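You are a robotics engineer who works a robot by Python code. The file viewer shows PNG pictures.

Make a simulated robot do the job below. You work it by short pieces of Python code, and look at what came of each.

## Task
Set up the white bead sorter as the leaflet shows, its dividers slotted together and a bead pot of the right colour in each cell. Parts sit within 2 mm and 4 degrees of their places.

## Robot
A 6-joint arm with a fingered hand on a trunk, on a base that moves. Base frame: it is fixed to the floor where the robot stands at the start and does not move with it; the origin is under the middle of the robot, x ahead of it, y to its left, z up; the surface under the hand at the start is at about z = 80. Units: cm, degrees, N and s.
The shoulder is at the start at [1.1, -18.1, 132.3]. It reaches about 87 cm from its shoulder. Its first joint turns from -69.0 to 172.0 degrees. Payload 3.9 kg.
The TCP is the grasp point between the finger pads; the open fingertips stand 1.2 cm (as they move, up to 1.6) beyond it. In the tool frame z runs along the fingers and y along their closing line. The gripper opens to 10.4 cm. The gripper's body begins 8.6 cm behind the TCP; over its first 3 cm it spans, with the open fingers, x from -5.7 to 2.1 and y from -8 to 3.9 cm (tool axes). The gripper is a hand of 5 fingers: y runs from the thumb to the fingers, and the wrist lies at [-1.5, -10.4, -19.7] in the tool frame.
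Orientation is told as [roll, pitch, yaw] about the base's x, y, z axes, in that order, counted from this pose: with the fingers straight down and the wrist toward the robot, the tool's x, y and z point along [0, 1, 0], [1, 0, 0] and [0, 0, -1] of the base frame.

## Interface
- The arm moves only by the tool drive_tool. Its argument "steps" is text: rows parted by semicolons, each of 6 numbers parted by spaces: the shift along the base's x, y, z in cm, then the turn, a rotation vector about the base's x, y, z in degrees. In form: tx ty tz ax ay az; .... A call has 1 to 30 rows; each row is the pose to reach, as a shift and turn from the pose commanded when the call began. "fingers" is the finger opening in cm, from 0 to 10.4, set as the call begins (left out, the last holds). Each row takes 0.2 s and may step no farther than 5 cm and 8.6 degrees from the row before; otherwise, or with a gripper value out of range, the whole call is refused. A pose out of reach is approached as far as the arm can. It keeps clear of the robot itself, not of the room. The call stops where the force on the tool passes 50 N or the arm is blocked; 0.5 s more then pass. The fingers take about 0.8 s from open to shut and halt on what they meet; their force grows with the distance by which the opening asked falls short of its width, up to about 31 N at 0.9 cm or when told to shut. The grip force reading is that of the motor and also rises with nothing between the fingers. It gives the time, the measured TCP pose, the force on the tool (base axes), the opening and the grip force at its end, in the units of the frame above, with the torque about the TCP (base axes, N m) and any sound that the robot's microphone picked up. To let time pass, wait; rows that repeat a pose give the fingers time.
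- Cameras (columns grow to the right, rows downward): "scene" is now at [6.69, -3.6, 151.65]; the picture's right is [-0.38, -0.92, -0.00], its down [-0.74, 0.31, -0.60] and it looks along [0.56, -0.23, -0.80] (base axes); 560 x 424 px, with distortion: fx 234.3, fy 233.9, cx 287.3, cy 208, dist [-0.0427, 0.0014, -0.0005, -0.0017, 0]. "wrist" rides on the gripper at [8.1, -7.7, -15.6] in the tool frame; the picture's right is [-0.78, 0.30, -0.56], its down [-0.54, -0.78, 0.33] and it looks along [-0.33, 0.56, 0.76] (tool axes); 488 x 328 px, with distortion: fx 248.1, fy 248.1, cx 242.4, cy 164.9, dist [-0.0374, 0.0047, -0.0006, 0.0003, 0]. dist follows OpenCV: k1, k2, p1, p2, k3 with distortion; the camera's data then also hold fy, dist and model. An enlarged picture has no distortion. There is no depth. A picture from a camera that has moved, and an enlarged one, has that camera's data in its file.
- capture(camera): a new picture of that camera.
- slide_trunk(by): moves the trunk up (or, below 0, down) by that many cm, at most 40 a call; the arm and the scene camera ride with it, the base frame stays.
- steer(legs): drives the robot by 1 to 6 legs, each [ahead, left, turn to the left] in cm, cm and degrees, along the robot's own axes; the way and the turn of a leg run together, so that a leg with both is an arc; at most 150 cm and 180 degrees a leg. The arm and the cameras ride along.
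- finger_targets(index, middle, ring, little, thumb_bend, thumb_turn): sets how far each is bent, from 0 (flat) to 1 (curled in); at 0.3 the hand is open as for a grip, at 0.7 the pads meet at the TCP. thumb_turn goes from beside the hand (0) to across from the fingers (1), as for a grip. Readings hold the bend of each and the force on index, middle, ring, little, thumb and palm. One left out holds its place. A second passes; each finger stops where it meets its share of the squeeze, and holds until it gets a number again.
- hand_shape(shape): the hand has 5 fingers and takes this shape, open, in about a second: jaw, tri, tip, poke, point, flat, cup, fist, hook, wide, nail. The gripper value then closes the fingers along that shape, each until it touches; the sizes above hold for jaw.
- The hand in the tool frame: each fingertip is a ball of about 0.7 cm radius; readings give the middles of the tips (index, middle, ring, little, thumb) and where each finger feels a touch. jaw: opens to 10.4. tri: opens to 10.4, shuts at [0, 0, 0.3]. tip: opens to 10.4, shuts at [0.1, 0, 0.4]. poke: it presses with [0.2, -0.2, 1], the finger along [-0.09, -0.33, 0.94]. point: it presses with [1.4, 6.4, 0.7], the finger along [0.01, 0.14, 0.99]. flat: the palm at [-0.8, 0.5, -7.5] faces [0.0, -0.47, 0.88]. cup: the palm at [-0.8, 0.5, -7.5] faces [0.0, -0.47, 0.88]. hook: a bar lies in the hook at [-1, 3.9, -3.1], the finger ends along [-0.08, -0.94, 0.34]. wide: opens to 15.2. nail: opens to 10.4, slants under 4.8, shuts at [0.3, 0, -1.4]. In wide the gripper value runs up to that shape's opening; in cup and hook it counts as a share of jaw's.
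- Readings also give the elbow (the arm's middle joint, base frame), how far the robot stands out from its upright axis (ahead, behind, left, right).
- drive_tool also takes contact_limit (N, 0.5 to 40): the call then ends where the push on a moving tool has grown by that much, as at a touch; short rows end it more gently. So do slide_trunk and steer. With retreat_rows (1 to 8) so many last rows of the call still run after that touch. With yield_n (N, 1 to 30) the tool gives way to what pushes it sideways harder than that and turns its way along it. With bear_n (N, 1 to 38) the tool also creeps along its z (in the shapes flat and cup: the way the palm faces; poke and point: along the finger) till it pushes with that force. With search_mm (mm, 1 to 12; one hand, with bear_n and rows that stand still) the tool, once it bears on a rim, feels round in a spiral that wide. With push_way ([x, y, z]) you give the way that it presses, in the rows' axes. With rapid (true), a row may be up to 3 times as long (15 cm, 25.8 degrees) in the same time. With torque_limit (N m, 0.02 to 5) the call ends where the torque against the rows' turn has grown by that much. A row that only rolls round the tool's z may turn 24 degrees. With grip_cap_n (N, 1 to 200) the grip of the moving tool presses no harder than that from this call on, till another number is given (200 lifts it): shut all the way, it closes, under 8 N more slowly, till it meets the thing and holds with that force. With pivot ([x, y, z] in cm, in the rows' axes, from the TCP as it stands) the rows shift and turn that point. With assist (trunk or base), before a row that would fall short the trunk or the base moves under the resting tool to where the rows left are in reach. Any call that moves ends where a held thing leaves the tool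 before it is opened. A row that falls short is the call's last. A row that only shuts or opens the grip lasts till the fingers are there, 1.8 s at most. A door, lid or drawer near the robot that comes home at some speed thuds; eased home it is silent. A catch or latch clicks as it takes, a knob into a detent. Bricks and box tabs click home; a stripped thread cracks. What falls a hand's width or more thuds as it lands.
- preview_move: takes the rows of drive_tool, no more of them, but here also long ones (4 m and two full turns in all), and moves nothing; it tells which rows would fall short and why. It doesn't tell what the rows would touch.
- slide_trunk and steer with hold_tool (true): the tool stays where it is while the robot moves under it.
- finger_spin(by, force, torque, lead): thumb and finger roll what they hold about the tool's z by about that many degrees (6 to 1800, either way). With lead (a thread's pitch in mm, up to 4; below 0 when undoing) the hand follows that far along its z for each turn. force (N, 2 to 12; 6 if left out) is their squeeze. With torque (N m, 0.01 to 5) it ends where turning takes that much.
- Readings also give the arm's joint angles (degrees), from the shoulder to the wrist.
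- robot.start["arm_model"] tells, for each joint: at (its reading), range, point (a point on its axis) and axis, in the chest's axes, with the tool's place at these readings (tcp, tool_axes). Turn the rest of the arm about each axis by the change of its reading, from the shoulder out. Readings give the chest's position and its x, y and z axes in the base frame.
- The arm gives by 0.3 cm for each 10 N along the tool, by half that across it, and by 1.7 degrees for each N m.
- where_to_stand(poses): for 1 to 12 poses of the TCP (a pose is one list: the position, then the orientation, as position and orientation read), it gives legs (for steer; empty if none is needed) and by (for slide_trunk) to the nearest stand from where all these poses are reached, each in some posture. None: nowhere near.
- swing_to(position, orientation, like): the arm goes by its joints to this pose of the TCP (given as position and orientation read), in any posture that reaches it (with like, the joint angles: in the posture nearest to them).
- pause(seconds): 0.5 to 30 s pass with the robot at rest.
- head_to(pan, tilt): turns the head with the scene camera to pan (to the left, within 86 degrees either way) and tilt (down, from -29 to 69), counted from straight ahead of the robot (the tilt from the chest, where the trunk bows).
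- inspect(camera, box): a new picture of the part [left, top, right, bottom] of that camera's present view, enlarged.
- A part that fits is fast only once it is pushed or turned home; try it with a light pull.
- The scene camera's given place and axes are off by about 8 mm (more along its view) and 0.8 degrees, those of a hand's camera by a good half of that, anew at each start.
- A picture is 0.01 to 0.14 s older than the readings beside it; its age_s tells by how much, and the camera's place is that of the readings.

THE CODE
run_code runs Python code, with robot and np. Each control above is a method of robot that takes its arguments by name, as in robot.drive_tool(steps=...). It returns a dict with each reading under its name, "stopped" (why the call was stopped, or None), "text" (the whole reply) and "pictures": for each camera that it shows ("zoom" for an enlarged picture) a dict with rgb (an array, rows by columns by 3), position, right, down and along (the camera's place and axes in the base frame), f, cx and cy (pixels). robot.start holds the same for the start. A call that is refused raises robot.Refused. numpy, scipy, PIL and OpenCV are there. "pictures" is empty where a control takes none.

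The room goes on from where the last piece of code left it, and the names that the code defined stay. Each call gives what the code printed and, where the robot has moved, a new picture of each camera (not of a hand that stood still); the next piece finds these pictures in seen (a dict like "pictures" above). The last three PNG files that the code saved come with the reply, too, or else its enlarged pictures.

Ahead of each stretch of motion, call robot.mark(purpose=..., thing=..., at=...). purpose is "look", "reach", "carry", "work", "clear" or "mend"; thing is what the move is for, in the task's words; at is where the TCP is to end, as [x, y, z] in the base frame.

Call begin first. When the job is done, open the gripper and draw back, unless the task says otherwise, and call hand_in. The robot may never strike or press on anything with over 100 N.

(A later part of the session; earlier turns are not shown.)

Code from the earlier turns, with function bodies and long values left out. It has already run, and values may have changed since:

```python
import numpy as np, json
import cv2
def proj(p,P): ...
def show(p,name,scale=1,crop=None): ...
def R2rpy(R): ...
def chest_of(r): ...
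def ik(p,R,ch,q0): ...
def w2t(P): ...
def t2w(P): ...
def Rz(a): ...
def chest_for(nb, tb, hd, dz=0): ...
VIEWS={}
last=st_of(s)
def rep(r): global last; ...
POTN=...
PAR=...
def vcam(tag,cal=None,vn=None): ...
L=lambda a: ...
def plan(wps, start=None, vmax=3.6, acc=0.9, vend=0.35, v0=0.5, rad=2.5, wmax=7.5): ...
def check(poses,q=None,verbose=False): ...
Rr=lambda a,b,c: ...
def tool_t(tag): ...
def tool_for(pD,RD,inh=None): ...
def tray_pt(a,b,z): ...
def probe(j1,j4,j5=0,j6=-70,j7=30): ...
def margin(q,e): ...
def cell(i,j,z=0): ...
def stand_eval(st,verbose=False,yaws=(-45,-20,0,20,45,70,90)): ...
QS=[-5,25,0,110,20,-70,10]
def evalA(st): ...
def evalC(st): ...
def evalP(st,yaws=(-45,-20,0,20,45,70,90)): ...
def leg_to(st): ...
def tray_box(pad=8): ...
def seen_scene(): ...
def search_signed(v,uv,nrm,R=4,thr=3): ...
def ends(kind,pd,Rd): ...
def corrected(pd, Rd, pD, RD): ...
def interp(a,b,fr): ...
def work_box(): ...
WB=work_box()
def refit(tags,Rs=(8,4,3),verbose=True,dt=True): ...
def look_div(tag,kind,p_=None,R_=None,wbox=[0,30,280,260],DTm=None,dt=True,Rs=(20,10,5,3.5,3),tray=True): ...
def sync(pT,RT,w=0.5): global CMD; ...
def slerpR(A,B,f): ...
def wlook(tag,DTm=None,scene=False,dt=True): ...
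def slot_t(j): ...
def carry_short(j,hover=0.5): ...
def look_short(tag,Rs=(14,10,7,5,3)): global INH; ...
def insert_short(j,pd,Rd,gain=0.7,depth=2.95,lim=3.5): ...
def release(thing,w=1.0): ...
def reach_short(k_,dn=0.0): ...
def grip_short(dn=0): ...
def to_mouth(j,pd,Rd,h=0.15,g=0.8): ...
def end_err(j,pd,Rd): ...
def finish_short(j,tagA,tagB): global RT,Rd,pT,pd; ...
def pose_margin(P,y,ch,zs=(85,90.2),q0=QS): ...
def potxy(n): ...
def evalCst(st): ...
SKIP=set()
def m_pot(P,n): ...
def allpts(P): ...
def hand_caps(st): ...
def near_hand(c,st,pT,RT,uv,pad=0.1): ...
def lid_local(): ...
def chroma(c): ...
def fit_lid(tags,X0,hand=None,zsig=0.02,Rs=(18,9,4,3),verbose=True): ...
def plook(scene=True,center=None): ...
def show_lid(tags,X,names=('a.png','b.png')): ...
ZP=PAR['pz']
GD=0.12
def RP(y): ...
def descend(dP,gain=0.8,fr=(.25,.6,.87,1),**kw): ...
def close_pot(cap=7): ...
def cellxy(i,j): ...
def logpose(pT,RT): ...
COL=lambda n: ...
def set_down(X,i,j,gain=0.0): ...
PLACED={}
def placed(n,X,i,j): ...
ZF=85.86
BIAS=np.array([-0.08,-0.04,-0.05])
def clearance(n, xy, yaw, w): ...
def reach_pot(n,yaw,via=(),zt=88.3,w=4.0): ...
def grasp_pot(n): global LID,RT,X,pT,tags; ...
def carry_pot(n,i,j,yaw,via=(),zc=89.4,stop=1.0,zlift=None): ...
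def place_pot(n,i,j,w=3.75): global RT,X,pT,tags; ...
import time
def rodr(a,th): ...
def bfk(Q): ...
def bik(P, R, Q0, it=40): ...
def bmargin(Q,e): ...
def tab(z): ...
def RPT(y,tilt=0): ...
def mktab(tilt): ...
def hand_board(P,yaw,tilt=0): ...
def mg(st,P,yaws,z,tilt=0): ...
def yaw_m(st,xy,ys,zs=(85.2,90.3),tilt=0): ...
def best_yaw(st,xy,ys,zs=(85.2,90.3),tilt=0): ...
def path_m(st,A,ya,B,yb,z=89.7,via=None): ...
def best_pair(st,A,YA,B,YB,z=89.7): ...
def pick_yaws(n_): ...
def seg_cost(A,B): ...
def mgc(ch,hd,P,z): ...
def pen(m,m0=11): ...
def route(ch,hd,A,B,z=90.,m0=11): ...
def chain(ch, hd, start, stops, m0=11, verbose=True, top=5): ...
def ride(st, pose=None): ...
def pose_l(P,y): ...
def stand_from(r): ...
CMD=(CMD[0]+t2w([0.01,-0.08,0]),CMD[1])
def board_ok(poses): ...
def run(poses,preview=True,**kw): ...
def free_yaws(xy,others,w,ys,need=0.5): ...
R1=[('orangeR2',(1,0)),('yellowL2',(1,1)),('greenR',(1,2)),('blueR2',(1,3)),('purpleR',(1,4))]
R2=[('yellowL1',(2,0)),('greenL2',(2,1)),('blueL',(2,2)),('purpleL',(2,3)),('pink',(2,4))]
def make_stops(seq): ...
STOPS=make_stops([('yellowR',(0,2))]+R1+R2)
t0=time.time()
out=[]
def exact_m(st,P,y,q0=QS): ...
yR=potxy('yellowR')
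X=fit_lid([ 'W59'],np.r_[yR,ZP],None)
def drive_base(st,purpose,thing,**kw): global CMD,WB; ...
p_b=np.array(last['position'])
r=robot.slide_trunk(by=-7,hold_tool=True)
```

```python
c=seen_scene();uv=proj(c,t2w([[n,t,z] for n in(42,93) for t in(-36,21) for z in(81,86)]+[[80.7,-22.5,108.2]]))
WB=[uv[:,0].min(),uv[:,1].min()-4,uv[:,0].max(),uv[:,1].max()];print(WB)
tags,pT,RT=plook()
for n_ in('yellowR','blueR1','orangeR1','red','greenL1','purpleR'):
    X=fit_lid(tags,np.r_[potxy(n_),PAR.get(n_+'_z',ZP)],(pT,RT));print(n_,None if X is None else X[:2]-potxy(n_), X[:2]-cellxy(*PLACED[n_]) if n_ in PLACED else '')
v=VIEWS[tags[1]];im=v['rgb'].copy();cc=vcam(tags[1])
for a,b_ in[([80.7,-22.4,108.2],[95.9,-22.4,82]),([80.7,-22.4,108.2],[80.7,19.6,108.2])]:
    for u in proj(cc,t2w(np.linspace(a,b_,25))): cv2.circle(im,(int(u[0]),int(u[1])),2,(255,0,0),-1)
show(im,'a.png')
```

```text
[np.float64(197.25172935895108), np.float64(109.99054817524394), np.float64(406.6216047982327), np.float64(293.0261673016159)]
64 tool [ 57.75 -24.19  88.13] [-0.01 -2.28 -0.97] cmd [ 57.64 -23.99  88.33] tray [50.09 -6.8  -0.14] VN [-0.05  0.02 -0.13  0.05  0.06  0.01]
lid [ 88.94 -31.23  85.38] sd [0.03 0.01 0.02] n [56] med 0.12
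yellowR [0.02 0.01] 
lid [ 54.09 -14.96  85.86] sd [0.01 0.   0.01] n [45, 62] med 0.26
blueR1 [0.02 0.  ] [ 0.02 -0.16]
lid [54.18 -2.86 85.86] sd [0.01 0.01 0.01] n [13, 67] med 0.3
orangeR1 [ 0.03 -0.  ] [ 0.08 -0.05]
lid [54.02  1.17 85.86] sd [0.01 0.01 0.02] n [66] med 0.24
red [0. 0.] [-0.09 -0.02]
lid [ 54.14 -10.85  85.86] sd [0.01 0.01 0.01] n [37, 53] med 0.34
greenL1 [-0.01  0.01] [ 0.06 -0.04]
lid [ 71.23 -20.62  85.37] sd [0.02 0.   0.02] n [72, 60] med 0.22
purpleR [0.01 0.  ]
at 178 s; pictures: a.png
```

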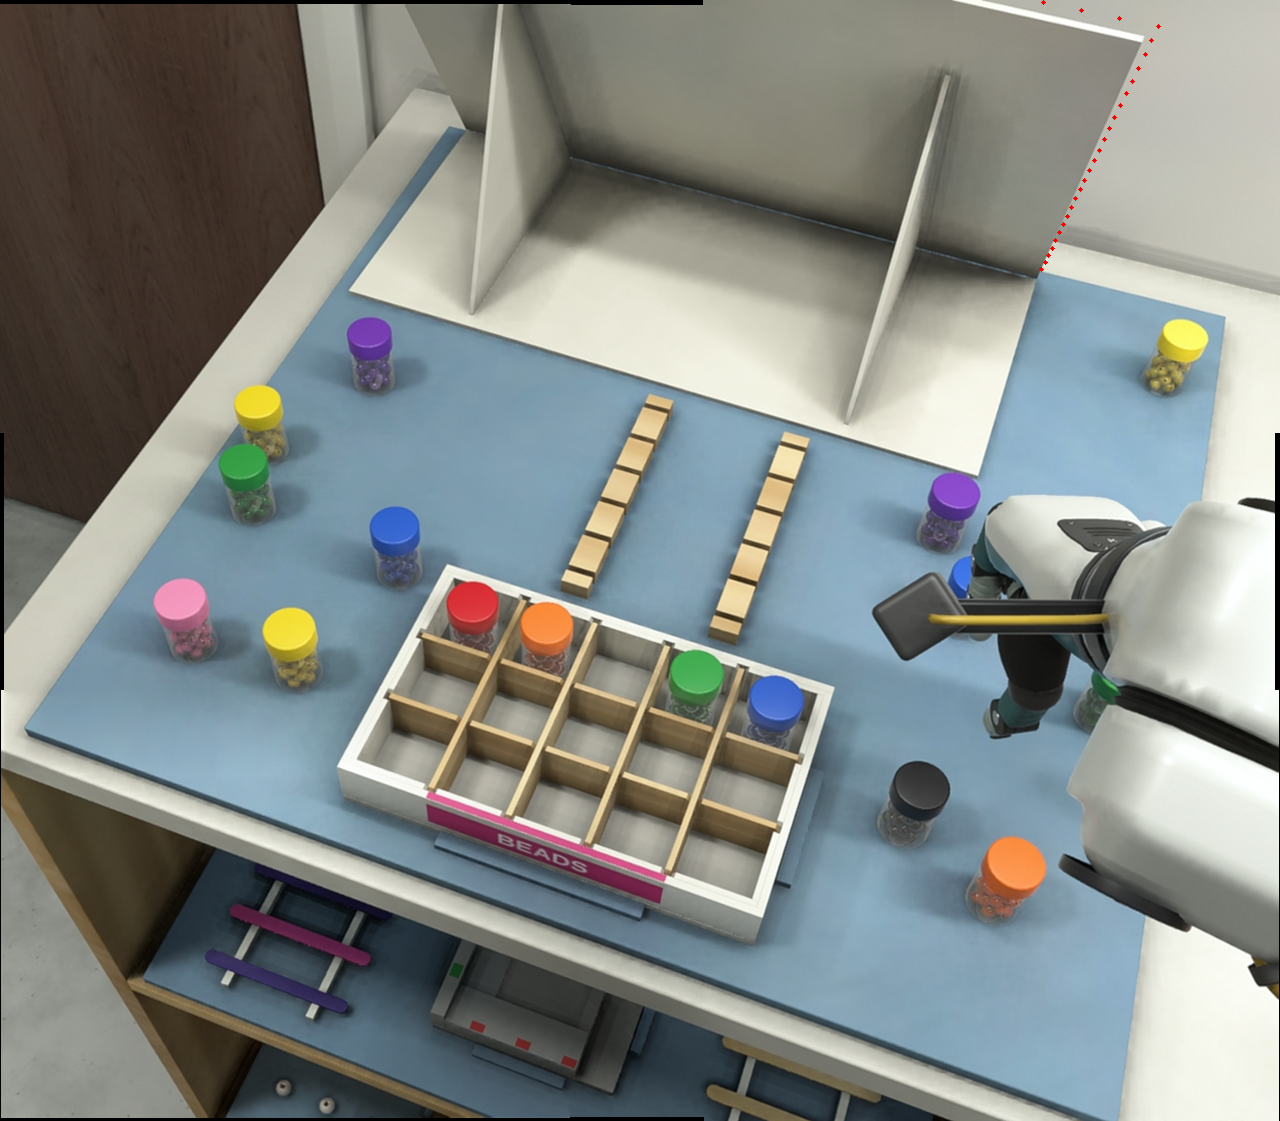

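```python
CMD=(CMD[0]+t2w([0.1,-0.07,-0.07]),CMD[1])
PAR['yellowR_n'],PAR['yellowR_t']=88.93,-31.23
r=reach_pot('yellowR',25)
tags,pT,RT=plook();X=fit_lid(tags,np.r_[potxy('yellowR'),ZP],(pT,RT));print('lid in tool',RT.T@(X-pT),'tool-cmd',pT-w2t(CMD[0]),'meas-cmd',w2t(np.array(last['position'])-CMD[0]))
show_lid(tags,X)
```

```text
clearance 9
ik worst 0.03 min [-33.9   42.16   0.    40.7   11.87 -63.24 -16.77] max [ 42.21  74.97   0.   130.25  41.84 -51.53  77.62] maxstep 14.525919636829123
14 margins 5
board clearance 4.4
stopped None | t 181.8 | tcp(table) [ 89.04 -31.36  85.41] rpy [0.0, -2.2, 4.5] | F [-0.09 -0.04 -0.7 ] T [-0.02, -0.02, 0.02] | w 3.78 gf 0.0 | ff [0.0, 0.0, 0.0, 0.0, 0.1, 0.0] | q [39.5, 42.7, 0.0, 45.0, 40.9, -52.9, -14.1]
65 tool [ 88.97 -31.23  85.32] [-0.12 -2.14  4.48] cmd [ 89.01 -31.19  85.31] tray [50.09 -6.8  -0.15] VN [-0.08 -0.08 -0.    0.02 -0.03  0.  ]
lid [ 88.93 -31.23  85.37] sd [0.01 0.   0.01] n [67, 46] med 0.29
lid in tool [ 0.01 -0.03 -0.05] tool-cmd [-0.04 -0.04  0.02] meas-cmd [ 0.03 -0.17  0.1 ]
at 182 s; pictures: scene, wrist, a.png, b.png
```

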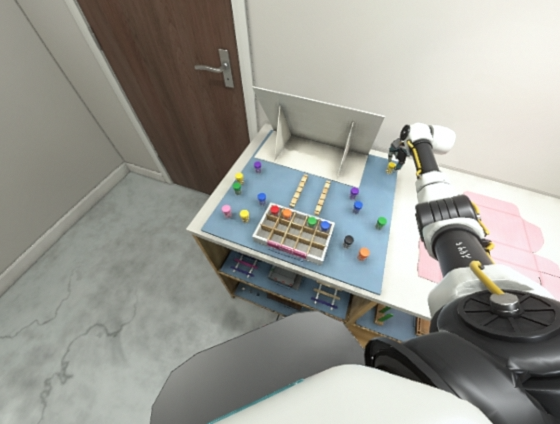

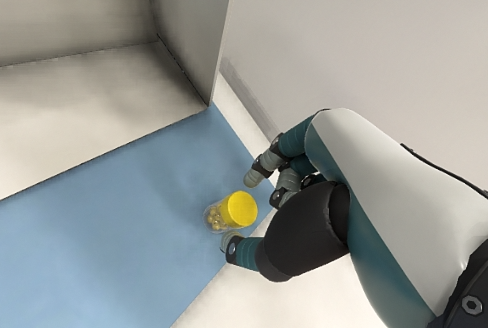

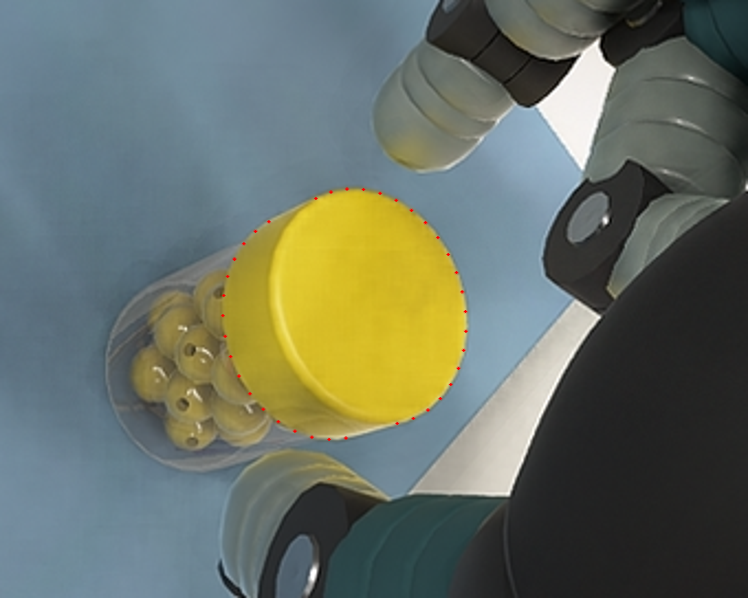

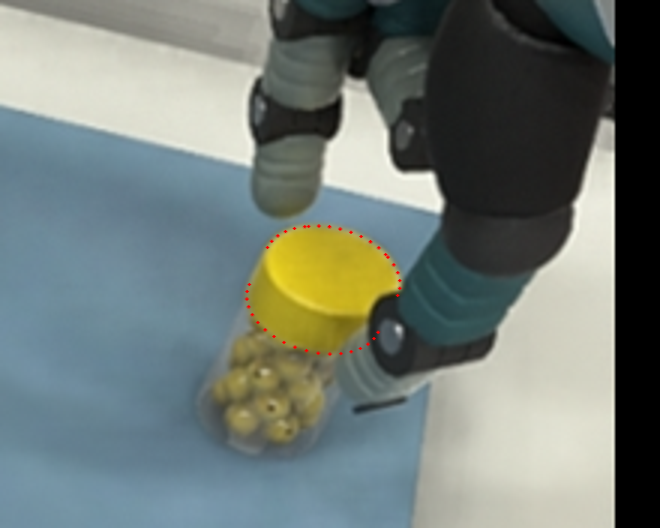

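```python
grasp_pot('yellowR')
STOPS=make_stops([('yellowR',(0,2))]+R1+R2)
def chest_for2(nb,tb,hd,dz=0):
    ch=chest_for(nb,tb,hd,dz);return (ch[0]+Rz(hd)@np.array([-0.15,0.1,0]),ch[1])
out=[]
for nb in(-3,-2,-1,0,1):
  for tb in(-2,0,2,4,6,8,10):
    for hd in(0,2,4,6,8,10,12,14):
        st=(nb,tb,hd,0)
        if min(yaw_m(st,s[1],s[2]).max() for s in STOPS)<4: continue
        b=chain(chest_for2(*st),hd,ride(st),STOPS,verbose=False,top=3);out.append((b[0]+0.25*(tb+20),st,min(min(h[3],h[4]) for h in b[2]),b))
out.sort(key=lambda o:o[0])
for o in out[:12]: print(round(o[0],1),o[1],o[2])
def ride_board(st,z=92.3):
    x,y,h=last['robot x, y, heading'];a,l,dh=leg_to(st);rel=Rz(-h)@(CMD[0]-[x,y,0]);relR=Rz(-h)@CMD[1];p=np.array([x,y,0.]);res=[]
    for k in range(20):
        p=p+Rz(h+dh*(k+.5)/20)@np.array([a,l,0])/20;hh=h+dh*(k+1)/20;P=Rz(hh)@rel+p;P[2]=z;res.append(round(float(board_ok([(P,Rz(hh)@relR)])),1))
    return res,w2t(P)
print(ride_board(out[0][1]))
b=chain(chest_for2(*out[0][1]),out[0][1][2],ride(out[0][1]),STOPS)
```

```text
66 tool [ 88.97 -31.23  85.32] [-0.12 -2.14  4.48] cmd [ 89.01 -31.19  85.31] tray [50.09 -6.8  -0.15] VN [-0.08 -0.08 -0.    0.02 -0.03  0.  ]
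lid [ 88.93 -31.23  85.37] sd [0.01 0.   0.01] n [67, 46] med 0.28
lid in tool [ 0.01 -0.03 -0.05]
stopped None | t 183.3 | tcp(table) [ 88.89 -31.28  85.26] rpy [-0.1, -2.1, 4.5] | F [-0.15 -0.16  0.3 ] T [-0.02, 0.01, 0.05] | w 2.3 gf 6.6 | ff [6.9, 0.0, 0.0, 0.0, 7.0, 0.0] | q [39.2, 42.7, 0.0, 45.3, 41.0, -52.9, -13.9]
[[-0.01, 1.69, 0.42], [-0.96, -0.32, -5.25], [-2.42, -0.69, -6.03], [-3.65, -0.76, -6.6], [0.0, -1.83, 0.35]] [[0.02, 1.16, 0.46], None, None, None, [-0.01, -1.41, 0.32]]
67 tool [ 88.96 -31.4   85.14] [-0.04 -2.07  4.56] cmd [ 89.01 -31.19  85.31] tray [50.09 -6.8  -0.15] VN [-0.  0. -0.  0.  0.  0.]
lid [ 88.92 -31.44  85.29] sd [0.02 0.01 0.02] n [28, 26] med 0.37
held lid in tool [-0.01 -0.04 -0.15] moved [-0.01 -0.21 -0.08]
181.7 (-1, 2, 10, 0) -3
181.9 (0, 2, 10, 0) -3
182.2 (1, -2, 10, 0) -3
182.3 (0, 0, 10, 0) -3
182.4 (0, -2, 14, 0) -3
182.4 (1, 0, 12, 0) -3
182.5 (-1, 0, 12, 0) -3
182.9 (-1, 10, 0, 0) -3
183.0 (0, 0, 12, 0) -3
183.0 (1, 0, 8, 0) -3
183.3 (-2, 4, 12, 0) -3
183.4 (-1, 4, 10, 0) -3
([3.4, 3.6, 3.8, 4.1, 4.4, 4.5, 4.2, 3.9, 3.7, 3.4, 3.2, 3.0, 2.9, 2.8, 2.8, 2.8, 2.9, 3.0, 3.1, 3.3], array([ 77.68, -26.08,  92.3 ]))
   c02 yaw 45.0 via [] path m -3 m 28 cost 9.5
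   orangeR2 yaw 120.0 via [(52.8, -21.0, 97.5)] path m 12 m 12 cost 10.6
   c10 yaw 90.0 via [] path m 13 m 27 cost 8.9
   yellowL2 yaw 75.0 via [] path m 14 m 13 cost 2.6
   c11 yaw 45.0 via [] path m 14 m 22 cost 4.2
   greenR yaw 60.0 via [(59.2, -20.9, 52.5)] path m 11 m 15 cost 9.8
   c12 yaw 45.0 via [(58.6, -19.7, 55.5)] path m 12 m 22 cost 8.7
   blueR2 yaw 45.0 via [] path m 22 m 24 cost 6.9
   c13 yaw 45.0 via [] path m 16 m 17 cost 6.1
   purpleR yaw 0.0 via [] path m 19 m 30 cost 7.5
   c14 yaw -45.0 via [] path m 13 m 12 cost 7.1
   yellowL1 yaw 60.0 via [(57.0, -0.8, 1.5)] path m 11 m 15 cost 14.9
   c20 yaw 60.0 via [] path m 14 m 17 cost 7.4
   greenL2 yaw 60.0 via [] path m 11 m 11 cost 6.2
   c21 yaw 45.0 via [] path m 11 m 16 cost 7.2
   blueL yaw 45.0 via [] path m 16 m 15 cost 4.7
   c22 yaw 45.0 via [] path m 16 m 15 cost 5.5
   purpleL yaw 30.0 via [] path m 16 m 10 cost 10.1
   c23 yaw 45.0 via [] path m 9 m 7 cost 10.9
   pink yaw 105.0 via [] path m 9 m 12 cost 8.6
   c24 yaw 135.0 via [(48.1, 2.4, 114.0)] path m 10 m 10 cost 9.7
at 183 s; pictures: scene, wrist, 1394_zoom.png, 1395_zoom.png, 1396_zoom.png
```

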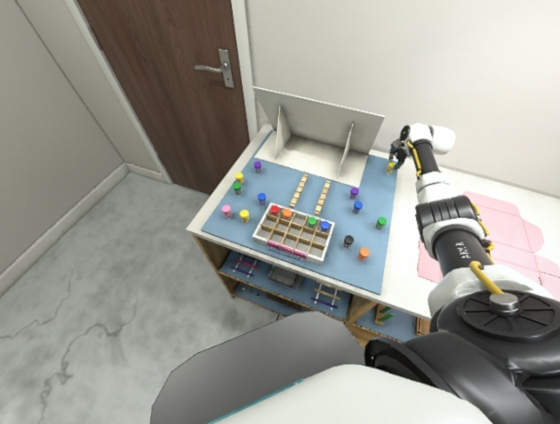

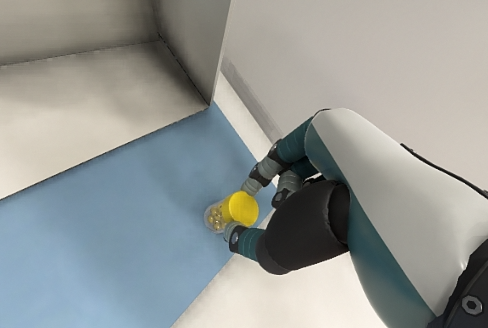

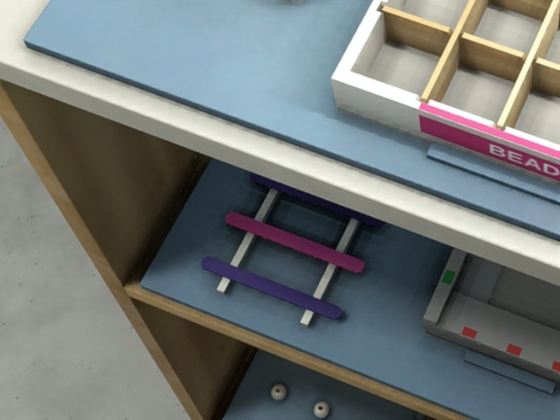

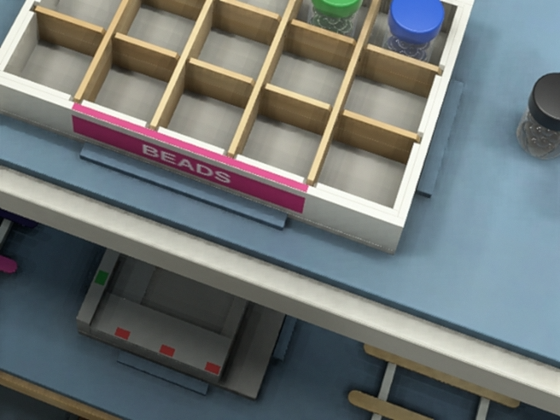

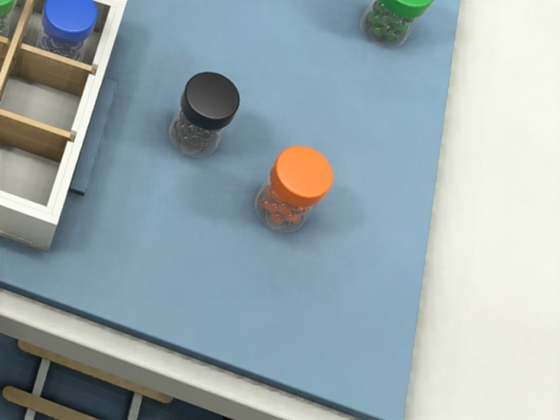

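```python
LID=np.array([0,-0.04,-0.12])
import itertools
ORD={'a':R1+R2,
 'b':R1+[R2[0],R2[1],R2[2],R2[4],R2[3]],
 'c':R1+[R2[4],R2[3],R2[2],R2[1],R2[0]],
 'd':R1[::-1]+R2,
 'e':[R1[4],R1[3],R1[2],R1[0],R1[1]]+[R2[4],R2[0],R2[1],R2[2],R2[3]],
 'f':[R1[4],R1[3],R1[2],R1[0],R1[1]]+R2,
 'g':R1[:4]+[R1[4]]+[R2[3],R2[4],R2[2],R2[1],R2[0]],
 'h':[R1[0],R1[1],R1[2],R1[4],R1[3]]+[R2[4],R2[3],R2[0],R2[1],R2[2]]}
ST={k:make_stops([('yellowR',(0,2))]+v) for k,v in ORD.items()}
out=[];t0=time.time()
for k in ORD:
  for nb in(-2,-1,0):
    for tb,hd in[(2,10),(4,6),(6,4),(8,2),(10,0),(12,0),(12,-2),(8,5),(5,9)]:
        st=(nb,tb,hd,0)
        b=chain(chest_for2(*st),hd,(65,-20,15),ST[k],verbose=False,top=3);out.append((b[0]+0.2*(tb+20),st,min(min(h[3],h[4]) for h in b[2]),k))
out.sort(key=lambda o:o[0]);print(time.time()-t0)
for o in out[:14]: print(round(o[0],1),o[1:])
o=out[0];b=chain(chest_for2(*o[1]),o[1][2],(65,-20,15),ST[o[3]])
```

```text
17.25598955154419
158.5 ((-1, 8, 2, 0), 8, 'e')
158.8 ((-1, 12, 0, 0), 9, 'e')
159.1 ((-1, 12, -2, 0), 9, 'e')
160.3 ((0, 12, -2, 0), 8, 'e')
160.6 ((-2, 12, 0, 0), 8, 'e')
160.7 ((-1, 10, 0, 0), 9, 'e')
160.9 ((0, 12, 0, 0), 8, 'e')
161.6 ((-1, 8, 5, 0), 7, 'e')
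163.3 ((0, 10, 0, 0), 7, 'e')
163.6 ((-2, 8, 5, 0), 8, 'e')
165.2 ((-1, 5, 9, 0), 7, 'f')
165.2 ((0, 5, 9, 0), 8, 'f')
165.6 ((-1, 5, 9, 0), 7, 'e')
165.6 ((0, 8, 5, 0), 5, 'e')
   c02 yaw 15.0 via [] path m 25 m 21 cost 5.2
   purpleR yaw 15.0 via [] path m 25 m 21 cost 6.7
   c14 yaw 45.0 via [] path m 14 m 12 cost 6.9
   blueR2 yaw 45.0 via [] path m 14 m 19 cost 5.4
   c13 yaw 45.0 via [] path m 26 m 25 cost 6.1
   greenR yaw 30.0 via [] path m 18 m 22 cost 7.3
   c12 yaw 45.0 via [] path m 21 m 26 cost 8.3
   orangeR2 yaw 90.0 via [(52.9, -17.2, 67.5)] path m 14 m 14 cost 7.3
   c10 yaw 75.0 via [] path m 14 m 26 cost 8.9
   yellowL2 yaw 75.0 via [] path m 14 m 13 cost 2.5
   c11 yaw 45.0 via [] path m 14 m 24 cost 4.2
   pink yaw 90.0 via [] path m 8 m 8 cost 6.4
   c24 yaw 90.0 via [] path m 8 m 15 cost 9.3
   yellowL1 yaw 60.0 via [] path m 13 m 13 cost 11.5
   c20 yaw 75.0 via [] path m 13 m 24 cost 7.4
   greenL2 yaw 75.0 via [] path m 14 m 14 cost 6.2
   c21 yaw 45.0 via [] path m 14 m 19 cost 7.3
   blueL yaw 45.0 via [] path m 15 m 14 cost 4.7
   c22 yaw 45.0 via [] path m 15 m 19 cost 5.5
   purpleL yaw 15.0 via [] path m 12 m 9 cost 10.2
   c23 yaw 45.0 via [] path m 12 m 14 cost 11.0
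at 183 s; pictures: none, as the robot has not moved
```

```python
tg=t2w(np.r_[cellxy(0,2),85.75])
robot.mark(purpose='carry',thing='yellow bead pot',at=L(tg))
p_b=np.array(last['position'])
r=robot.slide_trunk(by=7);rep(r);d=np.array(last['position'])-p_b;print(d,last['chest position'],last['chest axes'],last['trunk travel left (down, up)'])
assert r['stopped'] is None and last['finger forces'][0]>2
CMD=(CMD[0]+d,CMD[1])
poses=plan([(np.array([74,-28.5,91.8]),RP(33))],vmax=3.4,acc=0.9,v0=0.6,vend=0.6)
w_,Q=check(poses,verbose=True);print([int(margin(q,0)) for q in Q]);assert w_<0.05
r=run(poses)
print(ride((-1,10,1)),ride_board((-1,10,1),91.8))
```

```text
stopped None | t 184.8 | tcp(table) [ 89.03 -31.33  92.15] rpy [-0.1, -2.1, 4.5] | F [ 0.39  0.68 -0.1 ] T [0.01, -0.02, -0.01] | w 2.3 gf 6.8 | ff [6.6, 0.0, 0.0, 0.1, 6.6, 0.1] | q [41.9, 41.4, 0.0, 39.7, 39.9, -51.5, -16.9]
[ 0.11 -0.1   6.89] [-3.4, -22.29, 132.2] [[0.9275, 0.3737, -0.0047], [-0.3737, 0.9275, 0.0042], [0.0059, -0.0021, 1.0]] [-42.5, 3.2]
ik worst 0.0 min [ -7.08  42.27   0.    44.69  41.55 -54.   -14.76] max [ 37.72  56.28   0.    95.57  45.17 -47.81  19.24] maxstep 12.018824711330964
[29, 35, 33, 30, 28, 26, 24, 23]
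board clearance 3.9
stopped None | t 187.5 | tcp(table) [ 73.95 -28.58  91.9 ] rpy [0.0, -2.5, 12.3] | F [0.  0.  0.1] T [0.01, -0.01, 0.02] | w 2.17 gf 7.5 | ff [6.0, 0.0, 0.0, 0.1, 5.9, 0.1] | q [-7.1, 56.3, 0.0, 96.6, 42.9, -48.6, 20.2]
[ 59.28 -22.09  11.9 ] ([7.9, 8.4, 8.9, 9.4, 9.9, 10.5, 11.0, 11.5, 12.1, 12.6, 13.1, 13.7, 14.2, 14.7, 15.3, 15.9, 16.4, 17.0, 17.6, 18.2], array([ 59.32, -22.26,  91.8 ]))
at 187 s; pictures: scene, wrist
```

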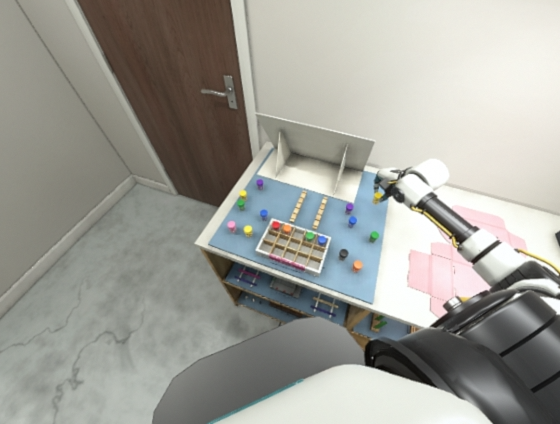

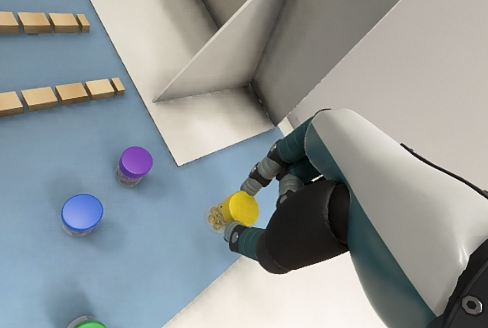

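```python
def drive_base(st,purpose,thing,at=None,**kw):
    global CMD,WB
    x,y,h=last['robot x, y, heading'];relR=Rz(-h)@CMD[1];off=Rz(-h)@(CMD[0]-np.array(last['position']));rel=Rz(-h)@(CMD[0]-[x,y,0])
    end=CMD[0] if kw.get('hold_tool') else Rz(st[2])@rel+t2w([st[0],st[1],0])
    robot.mark(purpose=purpose,thing=thing,at=L(end if at is None else at))
    r=robot.steer(legs=[leg_to(st)],**kw);rep(r)
    x,y,h=last['robot x, y, heading'];print('base',w2t([x,y,0])[:2],h,'chest',last['chest position'])
    if not kw.get('hold_tool'): CMD=(np.array(last['position'])+Rz(h)@off,Rz(h)@relR)
    print('CMD-measured',CMD[0]-last['position'],R2rpy(CMD[1]),last['orientation'])
    WB=work_box();return r
r=drive_base((-1,10,1),'carry','yellow bead pot',at=tg)
tags,pT,RT=plook();X=fit_lid(tags,pT+RT@LID,(pT,RT),zsig=0.1);print('lid in tool',RT.T@(X-pT),'tool-cmd',pT-w2t(CMD[0]))
show_lid(tags,X)
hd=last['robot x, y, heading'][2]
b=chain(chest_of(last),hd,np.r_[pT[:2],12],ST['e'])
```

```text
stopped None | t 190.3 | tcp(table) [ 58.97 -22.11  91.83] rpy [0.0, -2.4, -9.0] | F [-0.33  0.3   0.3 ] T [-0.03, 0.01, 0.0] | w 2.4 gf 7.0 | ff [6.3, 0.0, 0.0, 0.0, 6.3, 0.1] | q [-7.2, 56.3, 0.0, 96.5, 42.9, -48.6, 20.2]
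base [-0.82 10.63] 0.7 chest [-0.04, 9.56, 132.14]
CMD-measured [ 0.09  0.03 -0.1 ] [ 0.   -2.5  -8.99] [0.0, -2.4, -9.0]
68 tool [ 58.94 -22.    91.82] [ 0.1  -2.41 -8.87] cmd [ 59.04 -22.06  91.73] tray [50.1  -6.8  -0.12] VN [-0.04 -0.18 -0.09  0.04  0.03  0.03]
lid [ 58.9  -22.08  91.96] sd [0.02 0.01 0.02] n [33, 36] med 0.21
lid in tool [-0.08 -0.05 -0.14] tool-cmd [-0.1   0.06  0.09]
   c02 yaw 0.0 via [] path m 22 m 19 cost 4.9
   purpleR yaw -30.0 via [] path m 22 m 22 cost 6.9
   c14 yaw -45.0 via [] path m 19 m 17 cost 6.8
   blueR2 yaw -45.0 via [] path m 19 m 30 cost 5.4
   c13 yaw -45.0 via [] path m 13 m 11 cost 6.1
   greenR yaw -15.0 via [] path m 13 m 28 cost 7.4
   c12 yaw 45.0 via [] path m 26 m 27 cost 8.8
   orangeR2 yaw 90.0 via [] path m 11 m 15 cost 6.9
   c10 yaw 60.0 via [] path m 15 m 25 cost 8.9
   yellowL2 yaw 60.0 via [] path m 12 m 11 cost 2.5
   c11 yaw 45.0 via [] path m 12 m 27 cost 3.8
   pink yaw 90.0 via [] path m 10 m 10 cost 6.4
   c24 yaw 90.0 via [] path m 10 m 14 cost 9.3
   yellowL1 yaw 60.0 via [] path m 14 m 14 cost 11.5
   c20 yaw 75.0 via [] path m 14 m 27 cost 7.4
   greenL2 yaw 75.0 via [] path m 15 m 15 cost 6.2
   c21 yaw 45.0 via [] path m 15 m 20 cost 7.3
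   blueL yaw 45.0 via [] path m 18 m 16 cost 4.7
   c22 yaw 45.0 via [] path m 18 m 20 cost 5.5
   purpleL yaw 15.0 via [] path m 13 m 10 cost 10.2
   c23 yaw 45.0 via [] path m 10 m 8 cost 11.0
at 190 s; pictures: scene, wrist, a.png, b.png
```

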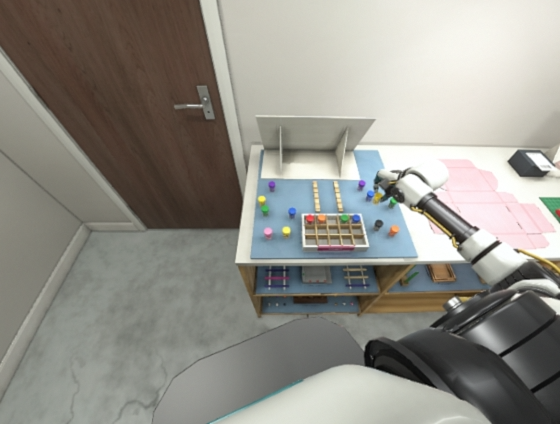

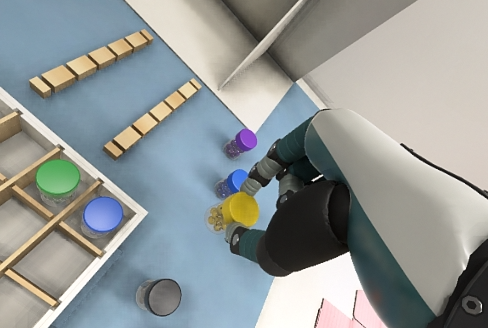

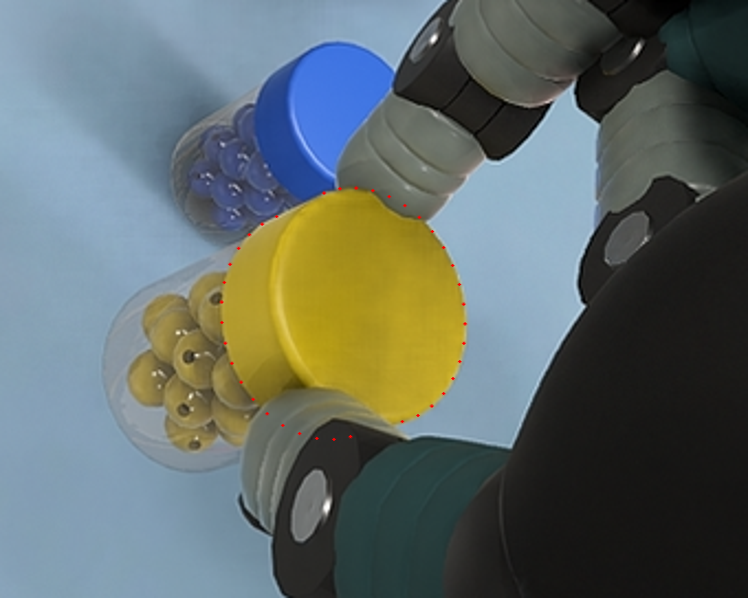

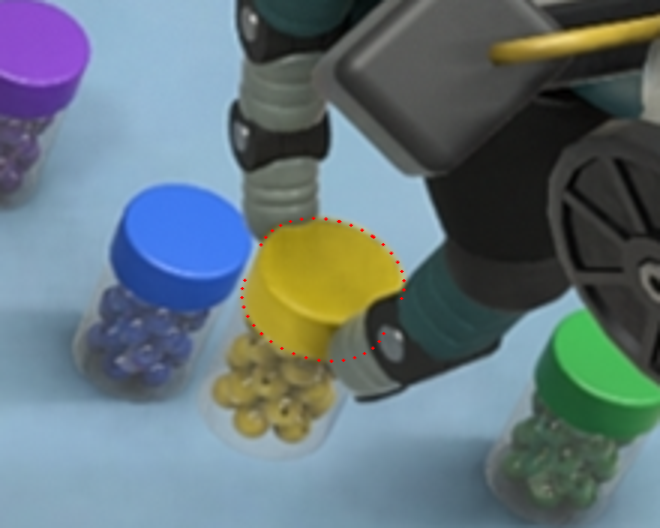

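```python
LID=np.array([-0.06,-0.05,-0.13]);CMD=(CMD[0]+t2w([0,0.05,0.1]),CMD[1])
r=carry_pot('yellowR',0,2,8,zc=90.3,zlift=CMD[0][2]+0.02)
ok=place_pot('yellowR',0,2)
```

```text
clearance 2.21
ik worst 0.0 min [ -6.57  21.82   0.    96.56   9.25 -69.54  20.26] max [ -0.75  54.95   0.   109.42  41.7  -49.27  24.93] maxstep 6.343469428111881
11 margins 22 pot clearance 0.88
stopped None | t 192.8 | tcp(table) [54.06 -6.73 86.76] rpy [0.1, -2.4, -12.4] | F [-0.42  0.27  0.1 ] T [0.03, 0.01, 0.0] | w 2.23 gf 7.4 | ff [6.0, 0.0, 0.0, 0.0, 6.0, 0.0] | q [-1.7, 21.9, 0.0, 104.6, 9.3, -64.2, 20.3]
69 tool [54.03 -6.84 86.86] [  0.09  -2.5  -12.37] cmd [54.22 -6.7  86.78] tray [50.08 -6.8  -0.17] VN [ 0.09  0.02 -0.09 -0.03 -0.05  0.01]
lid [54.01 -6.87 87.01] sd [0.02 0.01 0.03] n [30] med 0.14
lid in tool [-0.03 -0.02 -0.14] err [-0.08 -0.05]
stopped None | t 193.8 | tcp(table) [54.24 -6.72 85.61] rpy [0.1, -2.6, -12.3] | F [ 0.16 -0.15  2.4 ] T [-0.01, -0.01, 0.03] | w 2.23 gf 6.7 | ff [6.4, 0.0, 0.0, 0.0, 6.3, 0.0] | q [-1.5, 20.8, 0.0, 102.5, 8.5, -62.3, 19.5]
[[0.07, 1.27, 0.5], None, None, None, [0.09, -1.29, 0.31]]
70 tool [54.19 -6.63 85.75] [  0.17  -2.53 -12.33] cmd [54.28 -6.67 85.57] tray [50.08 -6.8  -0.17] VN [ 0.    0.04 -0.18 -0.1   0.01 -0.01]
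lid [54.15 -6.66 85.93] sd [0.02 0.02 0.04] n [25] med 0.27
held err [0.07 0.15] z 85.93
stopped None | t 194.7 | tcp(table) [54.17 -6.83 85.67] rpy [0.0, -2.6, -12.3] | F [ 0.98 -0.06  1.3 ] T [-0.02, 0.02, -0.01] | w 2.23 gf 6.9 | ff [6.1, 0.0, 0.0, 0.0, 6.4, 0.0] | q [-1.6, 20.9, 0.0, 102.6, 8.6, -62.3, 19.6]
71 tool [54.12 -6.71 85.77] [  0.12  -2.57 -12.36] cmd [54.22 -6.78 85.57] tray [50.08 -6.8  -0.17] VN [ 0.07 -0.16 -0.04  0.02 -0.03  0.02]
lid [54.09 -6.75 85.93] sd [0.02 0.02 0.04] n [26] med 0.21
held err [0.01 0.06] z 85.93
stopped None | t 196.9 | tcp(table) [53.94 -6.78 88.06] rpy [0.0, -2.5, -12.3] | F [-0.88 -1.08  0.4 ] T [-0.02, 0.0, -0.04] | w 3.79 gf 0.1 | ff [0.0, 0.0, 0.0, 0.0, 0.0, 0.1] | q [-1.4, 22.8, 0.0, 106.6, 9.9, -66.4, 20.8]
72 tool [54.1  -6.79 88.13] [  0.18  -2.44 -12.35] cmd [54.22 -6.78 88.07] tray [50.08 -6.8  -0.16] VN [-0.06 -0.03  0.08 -0.03  0.01  0.03]
lid [54.06 -6.78 85.91] sd [0.01 0.01 0.03] n [55, 10] med 0.24
FREE err [-0.02  0.03]
at 197 s; pictures: scene, wrist, a.png, b.png
```

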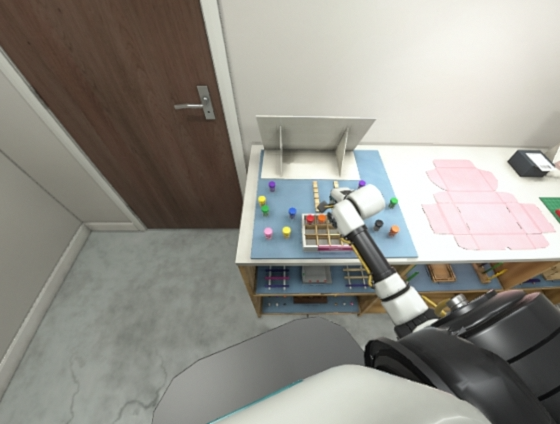

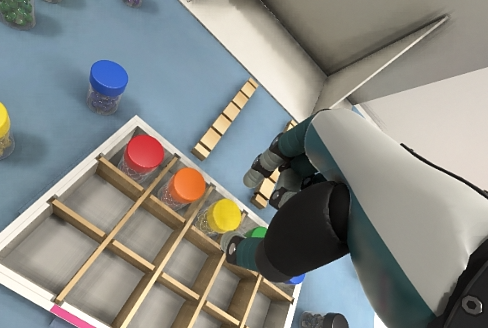

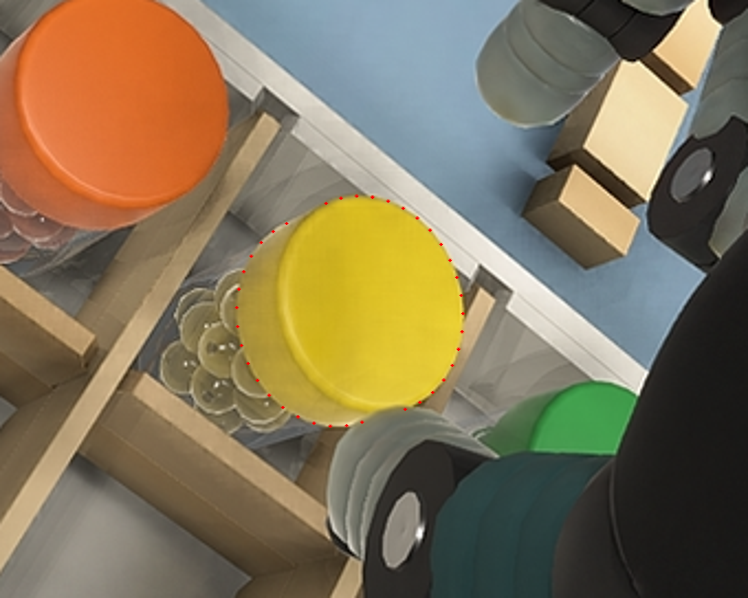

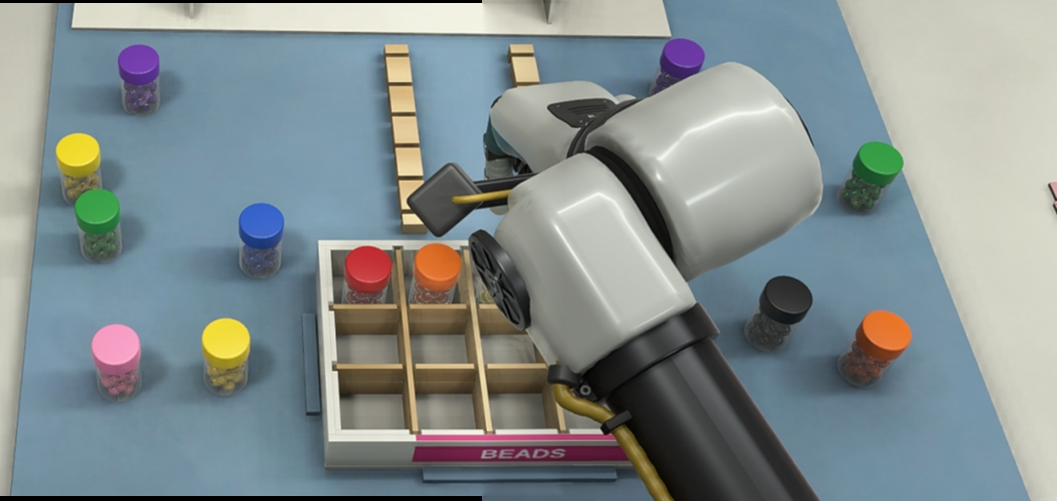

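```python
def reach_pot(n,yaw,via=(),zt=88.3,w=4.0,purpose='reach'):
    z0=PAR.get(n+'_z',ZP)
    R=RP(yaw);G=np.r_[potxy(n),z0-GD]-BIAS;c0=w2t(CMD[0]);cl=clearance(n,potxy(n),yaw,w);print('clearance',round(cl,2));assert cl>0.3
    robot.mark(purpose=purpose,thing=COL(n)+' bead pot',at=L(t2w(G)))
    wps=[(np.r_[c0[:2],max(zt,c0[2]+0.3)],None,0.8)] if c0[2]<zt-0.4 else []
    wps+=[(np.r_[v_[:2],zt],RP(v_[2]),4) for v_ in via]+[(np.r_[G[:2],zt+0.3],R,1.3 if z0==ZP else 0.9),(G,R)]
    poses=plan(wps,vmax=3.8,acc=0.9,v0=0.7,vend=0.3,wmax=8.2)
    w_,Q=check(poses,verbose=True);ms=[int(margin(q,0)) for q in Q];print(len(poses),'margins',min(ms));assert w_<0.05 and min(ms)>=0
    r=run(poses,fingers=w) if abs(last['gripper_width']-w)>0.32 else run(poses)
    return r
def grasp_pot(n):
    global LID,tags,pT,RT,X
    z0=PAR.get(n+'_z',ZP)
    tags,pT,RT=plook();logpose(pT,RT);X=fit_lid(tags,np.r_[potxy(n),z0],(pT,RT));l=RT.T@(X-pT);print('lid in tool',l)
    e=np.r_[X[:2],z0-GD]-pT
    if abs(l[0])>0.32 or abs(l[1])>0.25 or abs(e[2])>0.17:
        print('adjust',e);run([(CMD[0]+t2w(e*f),CMD[1]) for f in(.3,.5)],preview=False)
        tags,pT,RT=plook();logpose(pT,RT);X=fit_lid(tags,X,(pT,RT));print('lid in tool',RT.T@(X-pT))
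    SKIP.add(n);r=close_pot();assert r['finger forces'][0]>1.5 and r['finger forces'][4]>1.5 and r['gripper_width']>1.8
    tags,pT,RT=plook();X2=fit_lid(tags,X,(pT,RT),zsig=0.05);print('held lid in tool',RT.T@(X2-pT),'moved',X2-X)
    LID=RT.T@(0.35*X+0.65*X2-pT);return X,X2
CMD=(CMD[0]+t2w([-0.03,0.02,0.1]),CMD[1])
r=reach_pot('blueR1',-5,purpose='mend')
Xa,Xb=grasp_pot('blueR1');print('err before',Xa[:2]-cellxy(0,4),'held',Xb[:2]-cellxy(0,4))
show_lid(tags,Xb)
```

```text
clearance 2.6
ik worst 0.0 min [ -7.71  24.81   0.   101.     9.   -65.61  23.58] max [ -2.13  34.9    0.   106.14  10.99 -59.02  39.53] maxstep 5.9333746035177235
7 margins 24
stopped None | t 198.6 | tcp(table) [ 53.92 -14.97  85.76] rpy [0.0, -2.4, -25.6] | F [ 0.42  0.59 -0.1 ] T [0.02, -0.02, 0.01] | w 3.79 gf 0.0 | ff [0.0, 0.0, 0.0, 0.1, 0.0, 0.0] | q [-7.5, 32.2, 0.0, 101.8, 8.5, -59.9, 38.5]
73 tool [ 54.05 -14.9   85.84] [  0.01  -2.41 -25.57] cmd [ 54.15 -14.93  85.79] tray [50.08 -6.8  -0.14] VN [-0.02  0.01 -0.06  0.03  0.07 -0.04]
lid [ 54.08 -14.97  85.87] sd [0.01 0.01 0.02] n [42] med 0.16
lid in tool [-0.06  0.04 -0.02]
stopped None | t 199.9 | tcp(table) [ 53.89 -14.98  85.73] rpy [0.0, -2.4, -25.6] | F [-0.27 -0.42 -0.5 ] T [0.01, -0.04, 0.03] | w 1.99 gf 6.9 | ff [7.2, 0.0, 0.0, 0.0, 7.2, 0.1] | q [-7.5, 32.2, 0.0, 101.8, 8.4, -59.8, 38.5]
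[[0.07, 1.53, 0.34], [-0.97, -0.37, -5.21], [-2.45, -0.71, -5.95], [-3.58, -0.83, -6.6], [-0.01, -2.03, 0.28]] [[0.03, 1.26, 0.46], None, None, None, [0.04, -1.36, 0.43]]
74 tool [ 54.02 -14.91  85.81] [ -0.02  -2.41 -25.56] cmd [ 54.15 -14.93  85.79] tray [50.08 -6.8  -0.13] VN [-0.02  0.03 -0.05  0.04  0.07 -0.04]
lid [ 53.93 -14.94  85.91] sd [0.02 0.02 0.03] n [17] med 0.17
held lid in tool [-0.04 -0.08 -0.11] moved [-0.14  0.03  0.05]
err before [ 0.01 -0.16] held [-0.13 -0.13]
at 200 s; pictures: scene, wrist, a.png, b.png
```

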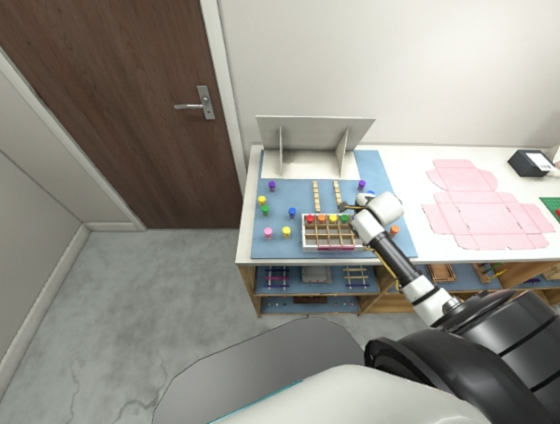

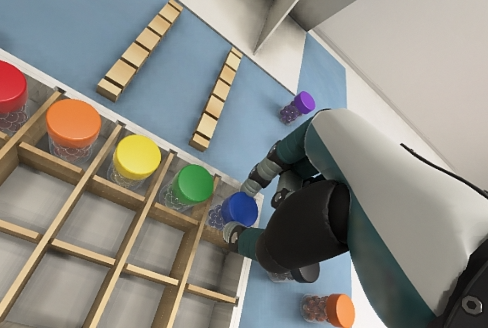

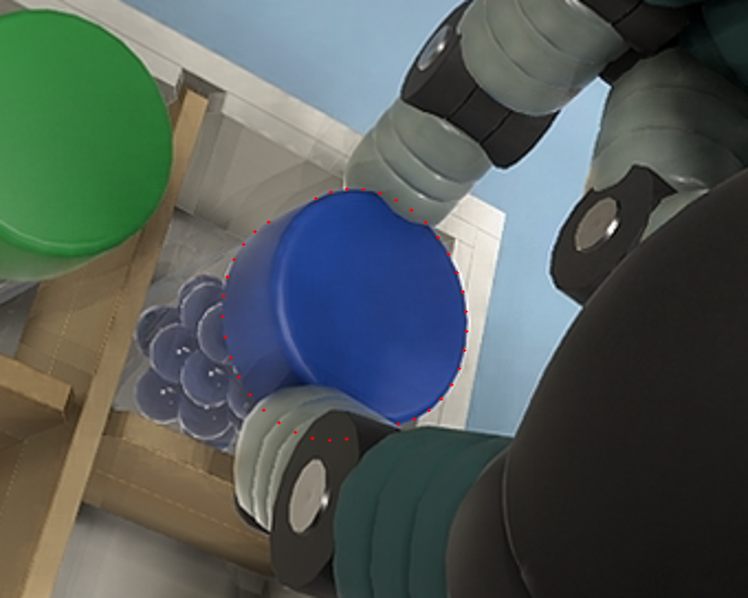

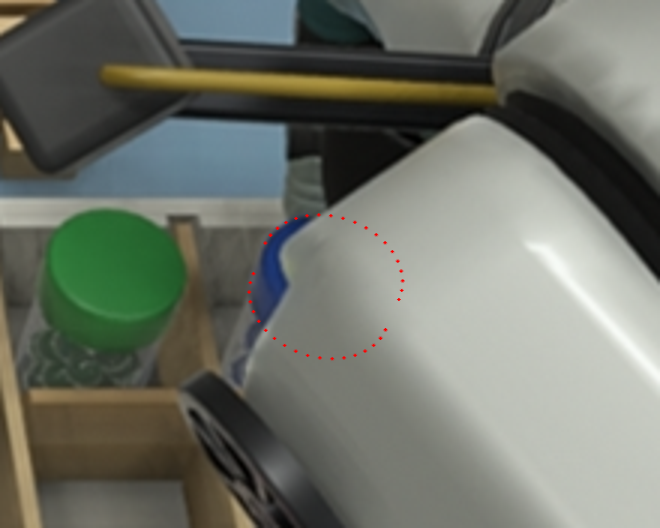

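```python
def shift_pot(dxy,up=0.3,dz=0):
    d_=t2w(np.r_[dxy,0])
    return run([(CMD[0]+[0,0,up],CMD[1]),(CMD[0]+d_+[0,0,up],CMD[1]),(CMD[0]+d_+[0,0,up*.4+dz*.6],CMD[1]),(CMD[0]+d_+[0,0,dz],CMD[1])],preview=False)
def let_go(n,i,j,w=3.75):
    global tags,pT,RT,X
    robot.mark(purpose='clear',thing=COL(n)+' bead pot',at=L(CMD[0]+[0,0,2.5]))
    run([CMD,(CMD[0]+[0,0,0.05],CMD[1]),(CMD[0]+[0,0,0.6],CMD[1]),(CMD[0]+[0,0,1.7],CMD[1]),(CMD[0]+[0,0,2.5],CMD[1])],preview=False,fingers=w)
    tags,pT,RT=plook();logpose(pT,RT);X=fit_lid(tags,np.r_[X[:2],ZF],(pT,RT),zsig=0.02);print('FREE err',X[:2]-cellxy(i,j));placed(n,X,i,j)
    show_lid(tags[:1],X);show(VIEWS[tags[1]],'b.png');return True
shift_pot([0.05,0.13],dz=-0.05)
tags,pT,RT=plook();X=fit_lid(tags,np.r_[Xb[:2]+[0.05,0.13],ZF],(pT,RT),zsig=0.05);print('held err',X[:2]-cellxy(0,4),'lid in tool',RT.T@(X-pT))
show_lid(tags[:1],X)
```

```text
stopped None | t 201.6 | tcp(table) [ 54.11 -14.72  85.66] rpy [0.0, -2.6, -25.4] | F [ 0.02 -0.63  4.2 ] T [0.03, 0.04, -0.02] | w 2.03 gf 6.8 | ff [8.2, 0.0, 0.0, 0.0, 7.8, 0.1] | q [-7.2, 31.7, 0.0, 101.5, 8.1, -59.7, 38.2]
75 tool [ 54.09 -14.73  85.72] [ -0.02  -2.53 -25.53] cmd [ 54.2  -14.8   85.74] tray [50.08 -6.79 -0.14] VN [-0.02 -0.01  0.03  0.02 -0.1   0.  ]
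lid [ 54.02 -14.78  85.89] sd [0.03 0.03 0.04] n [13] med 0.15
held err [-0.04  0.03] lid in tool [-0.05 -0.06 -0.17]
at 202 s; pictures: scene, wrist, a.png
```

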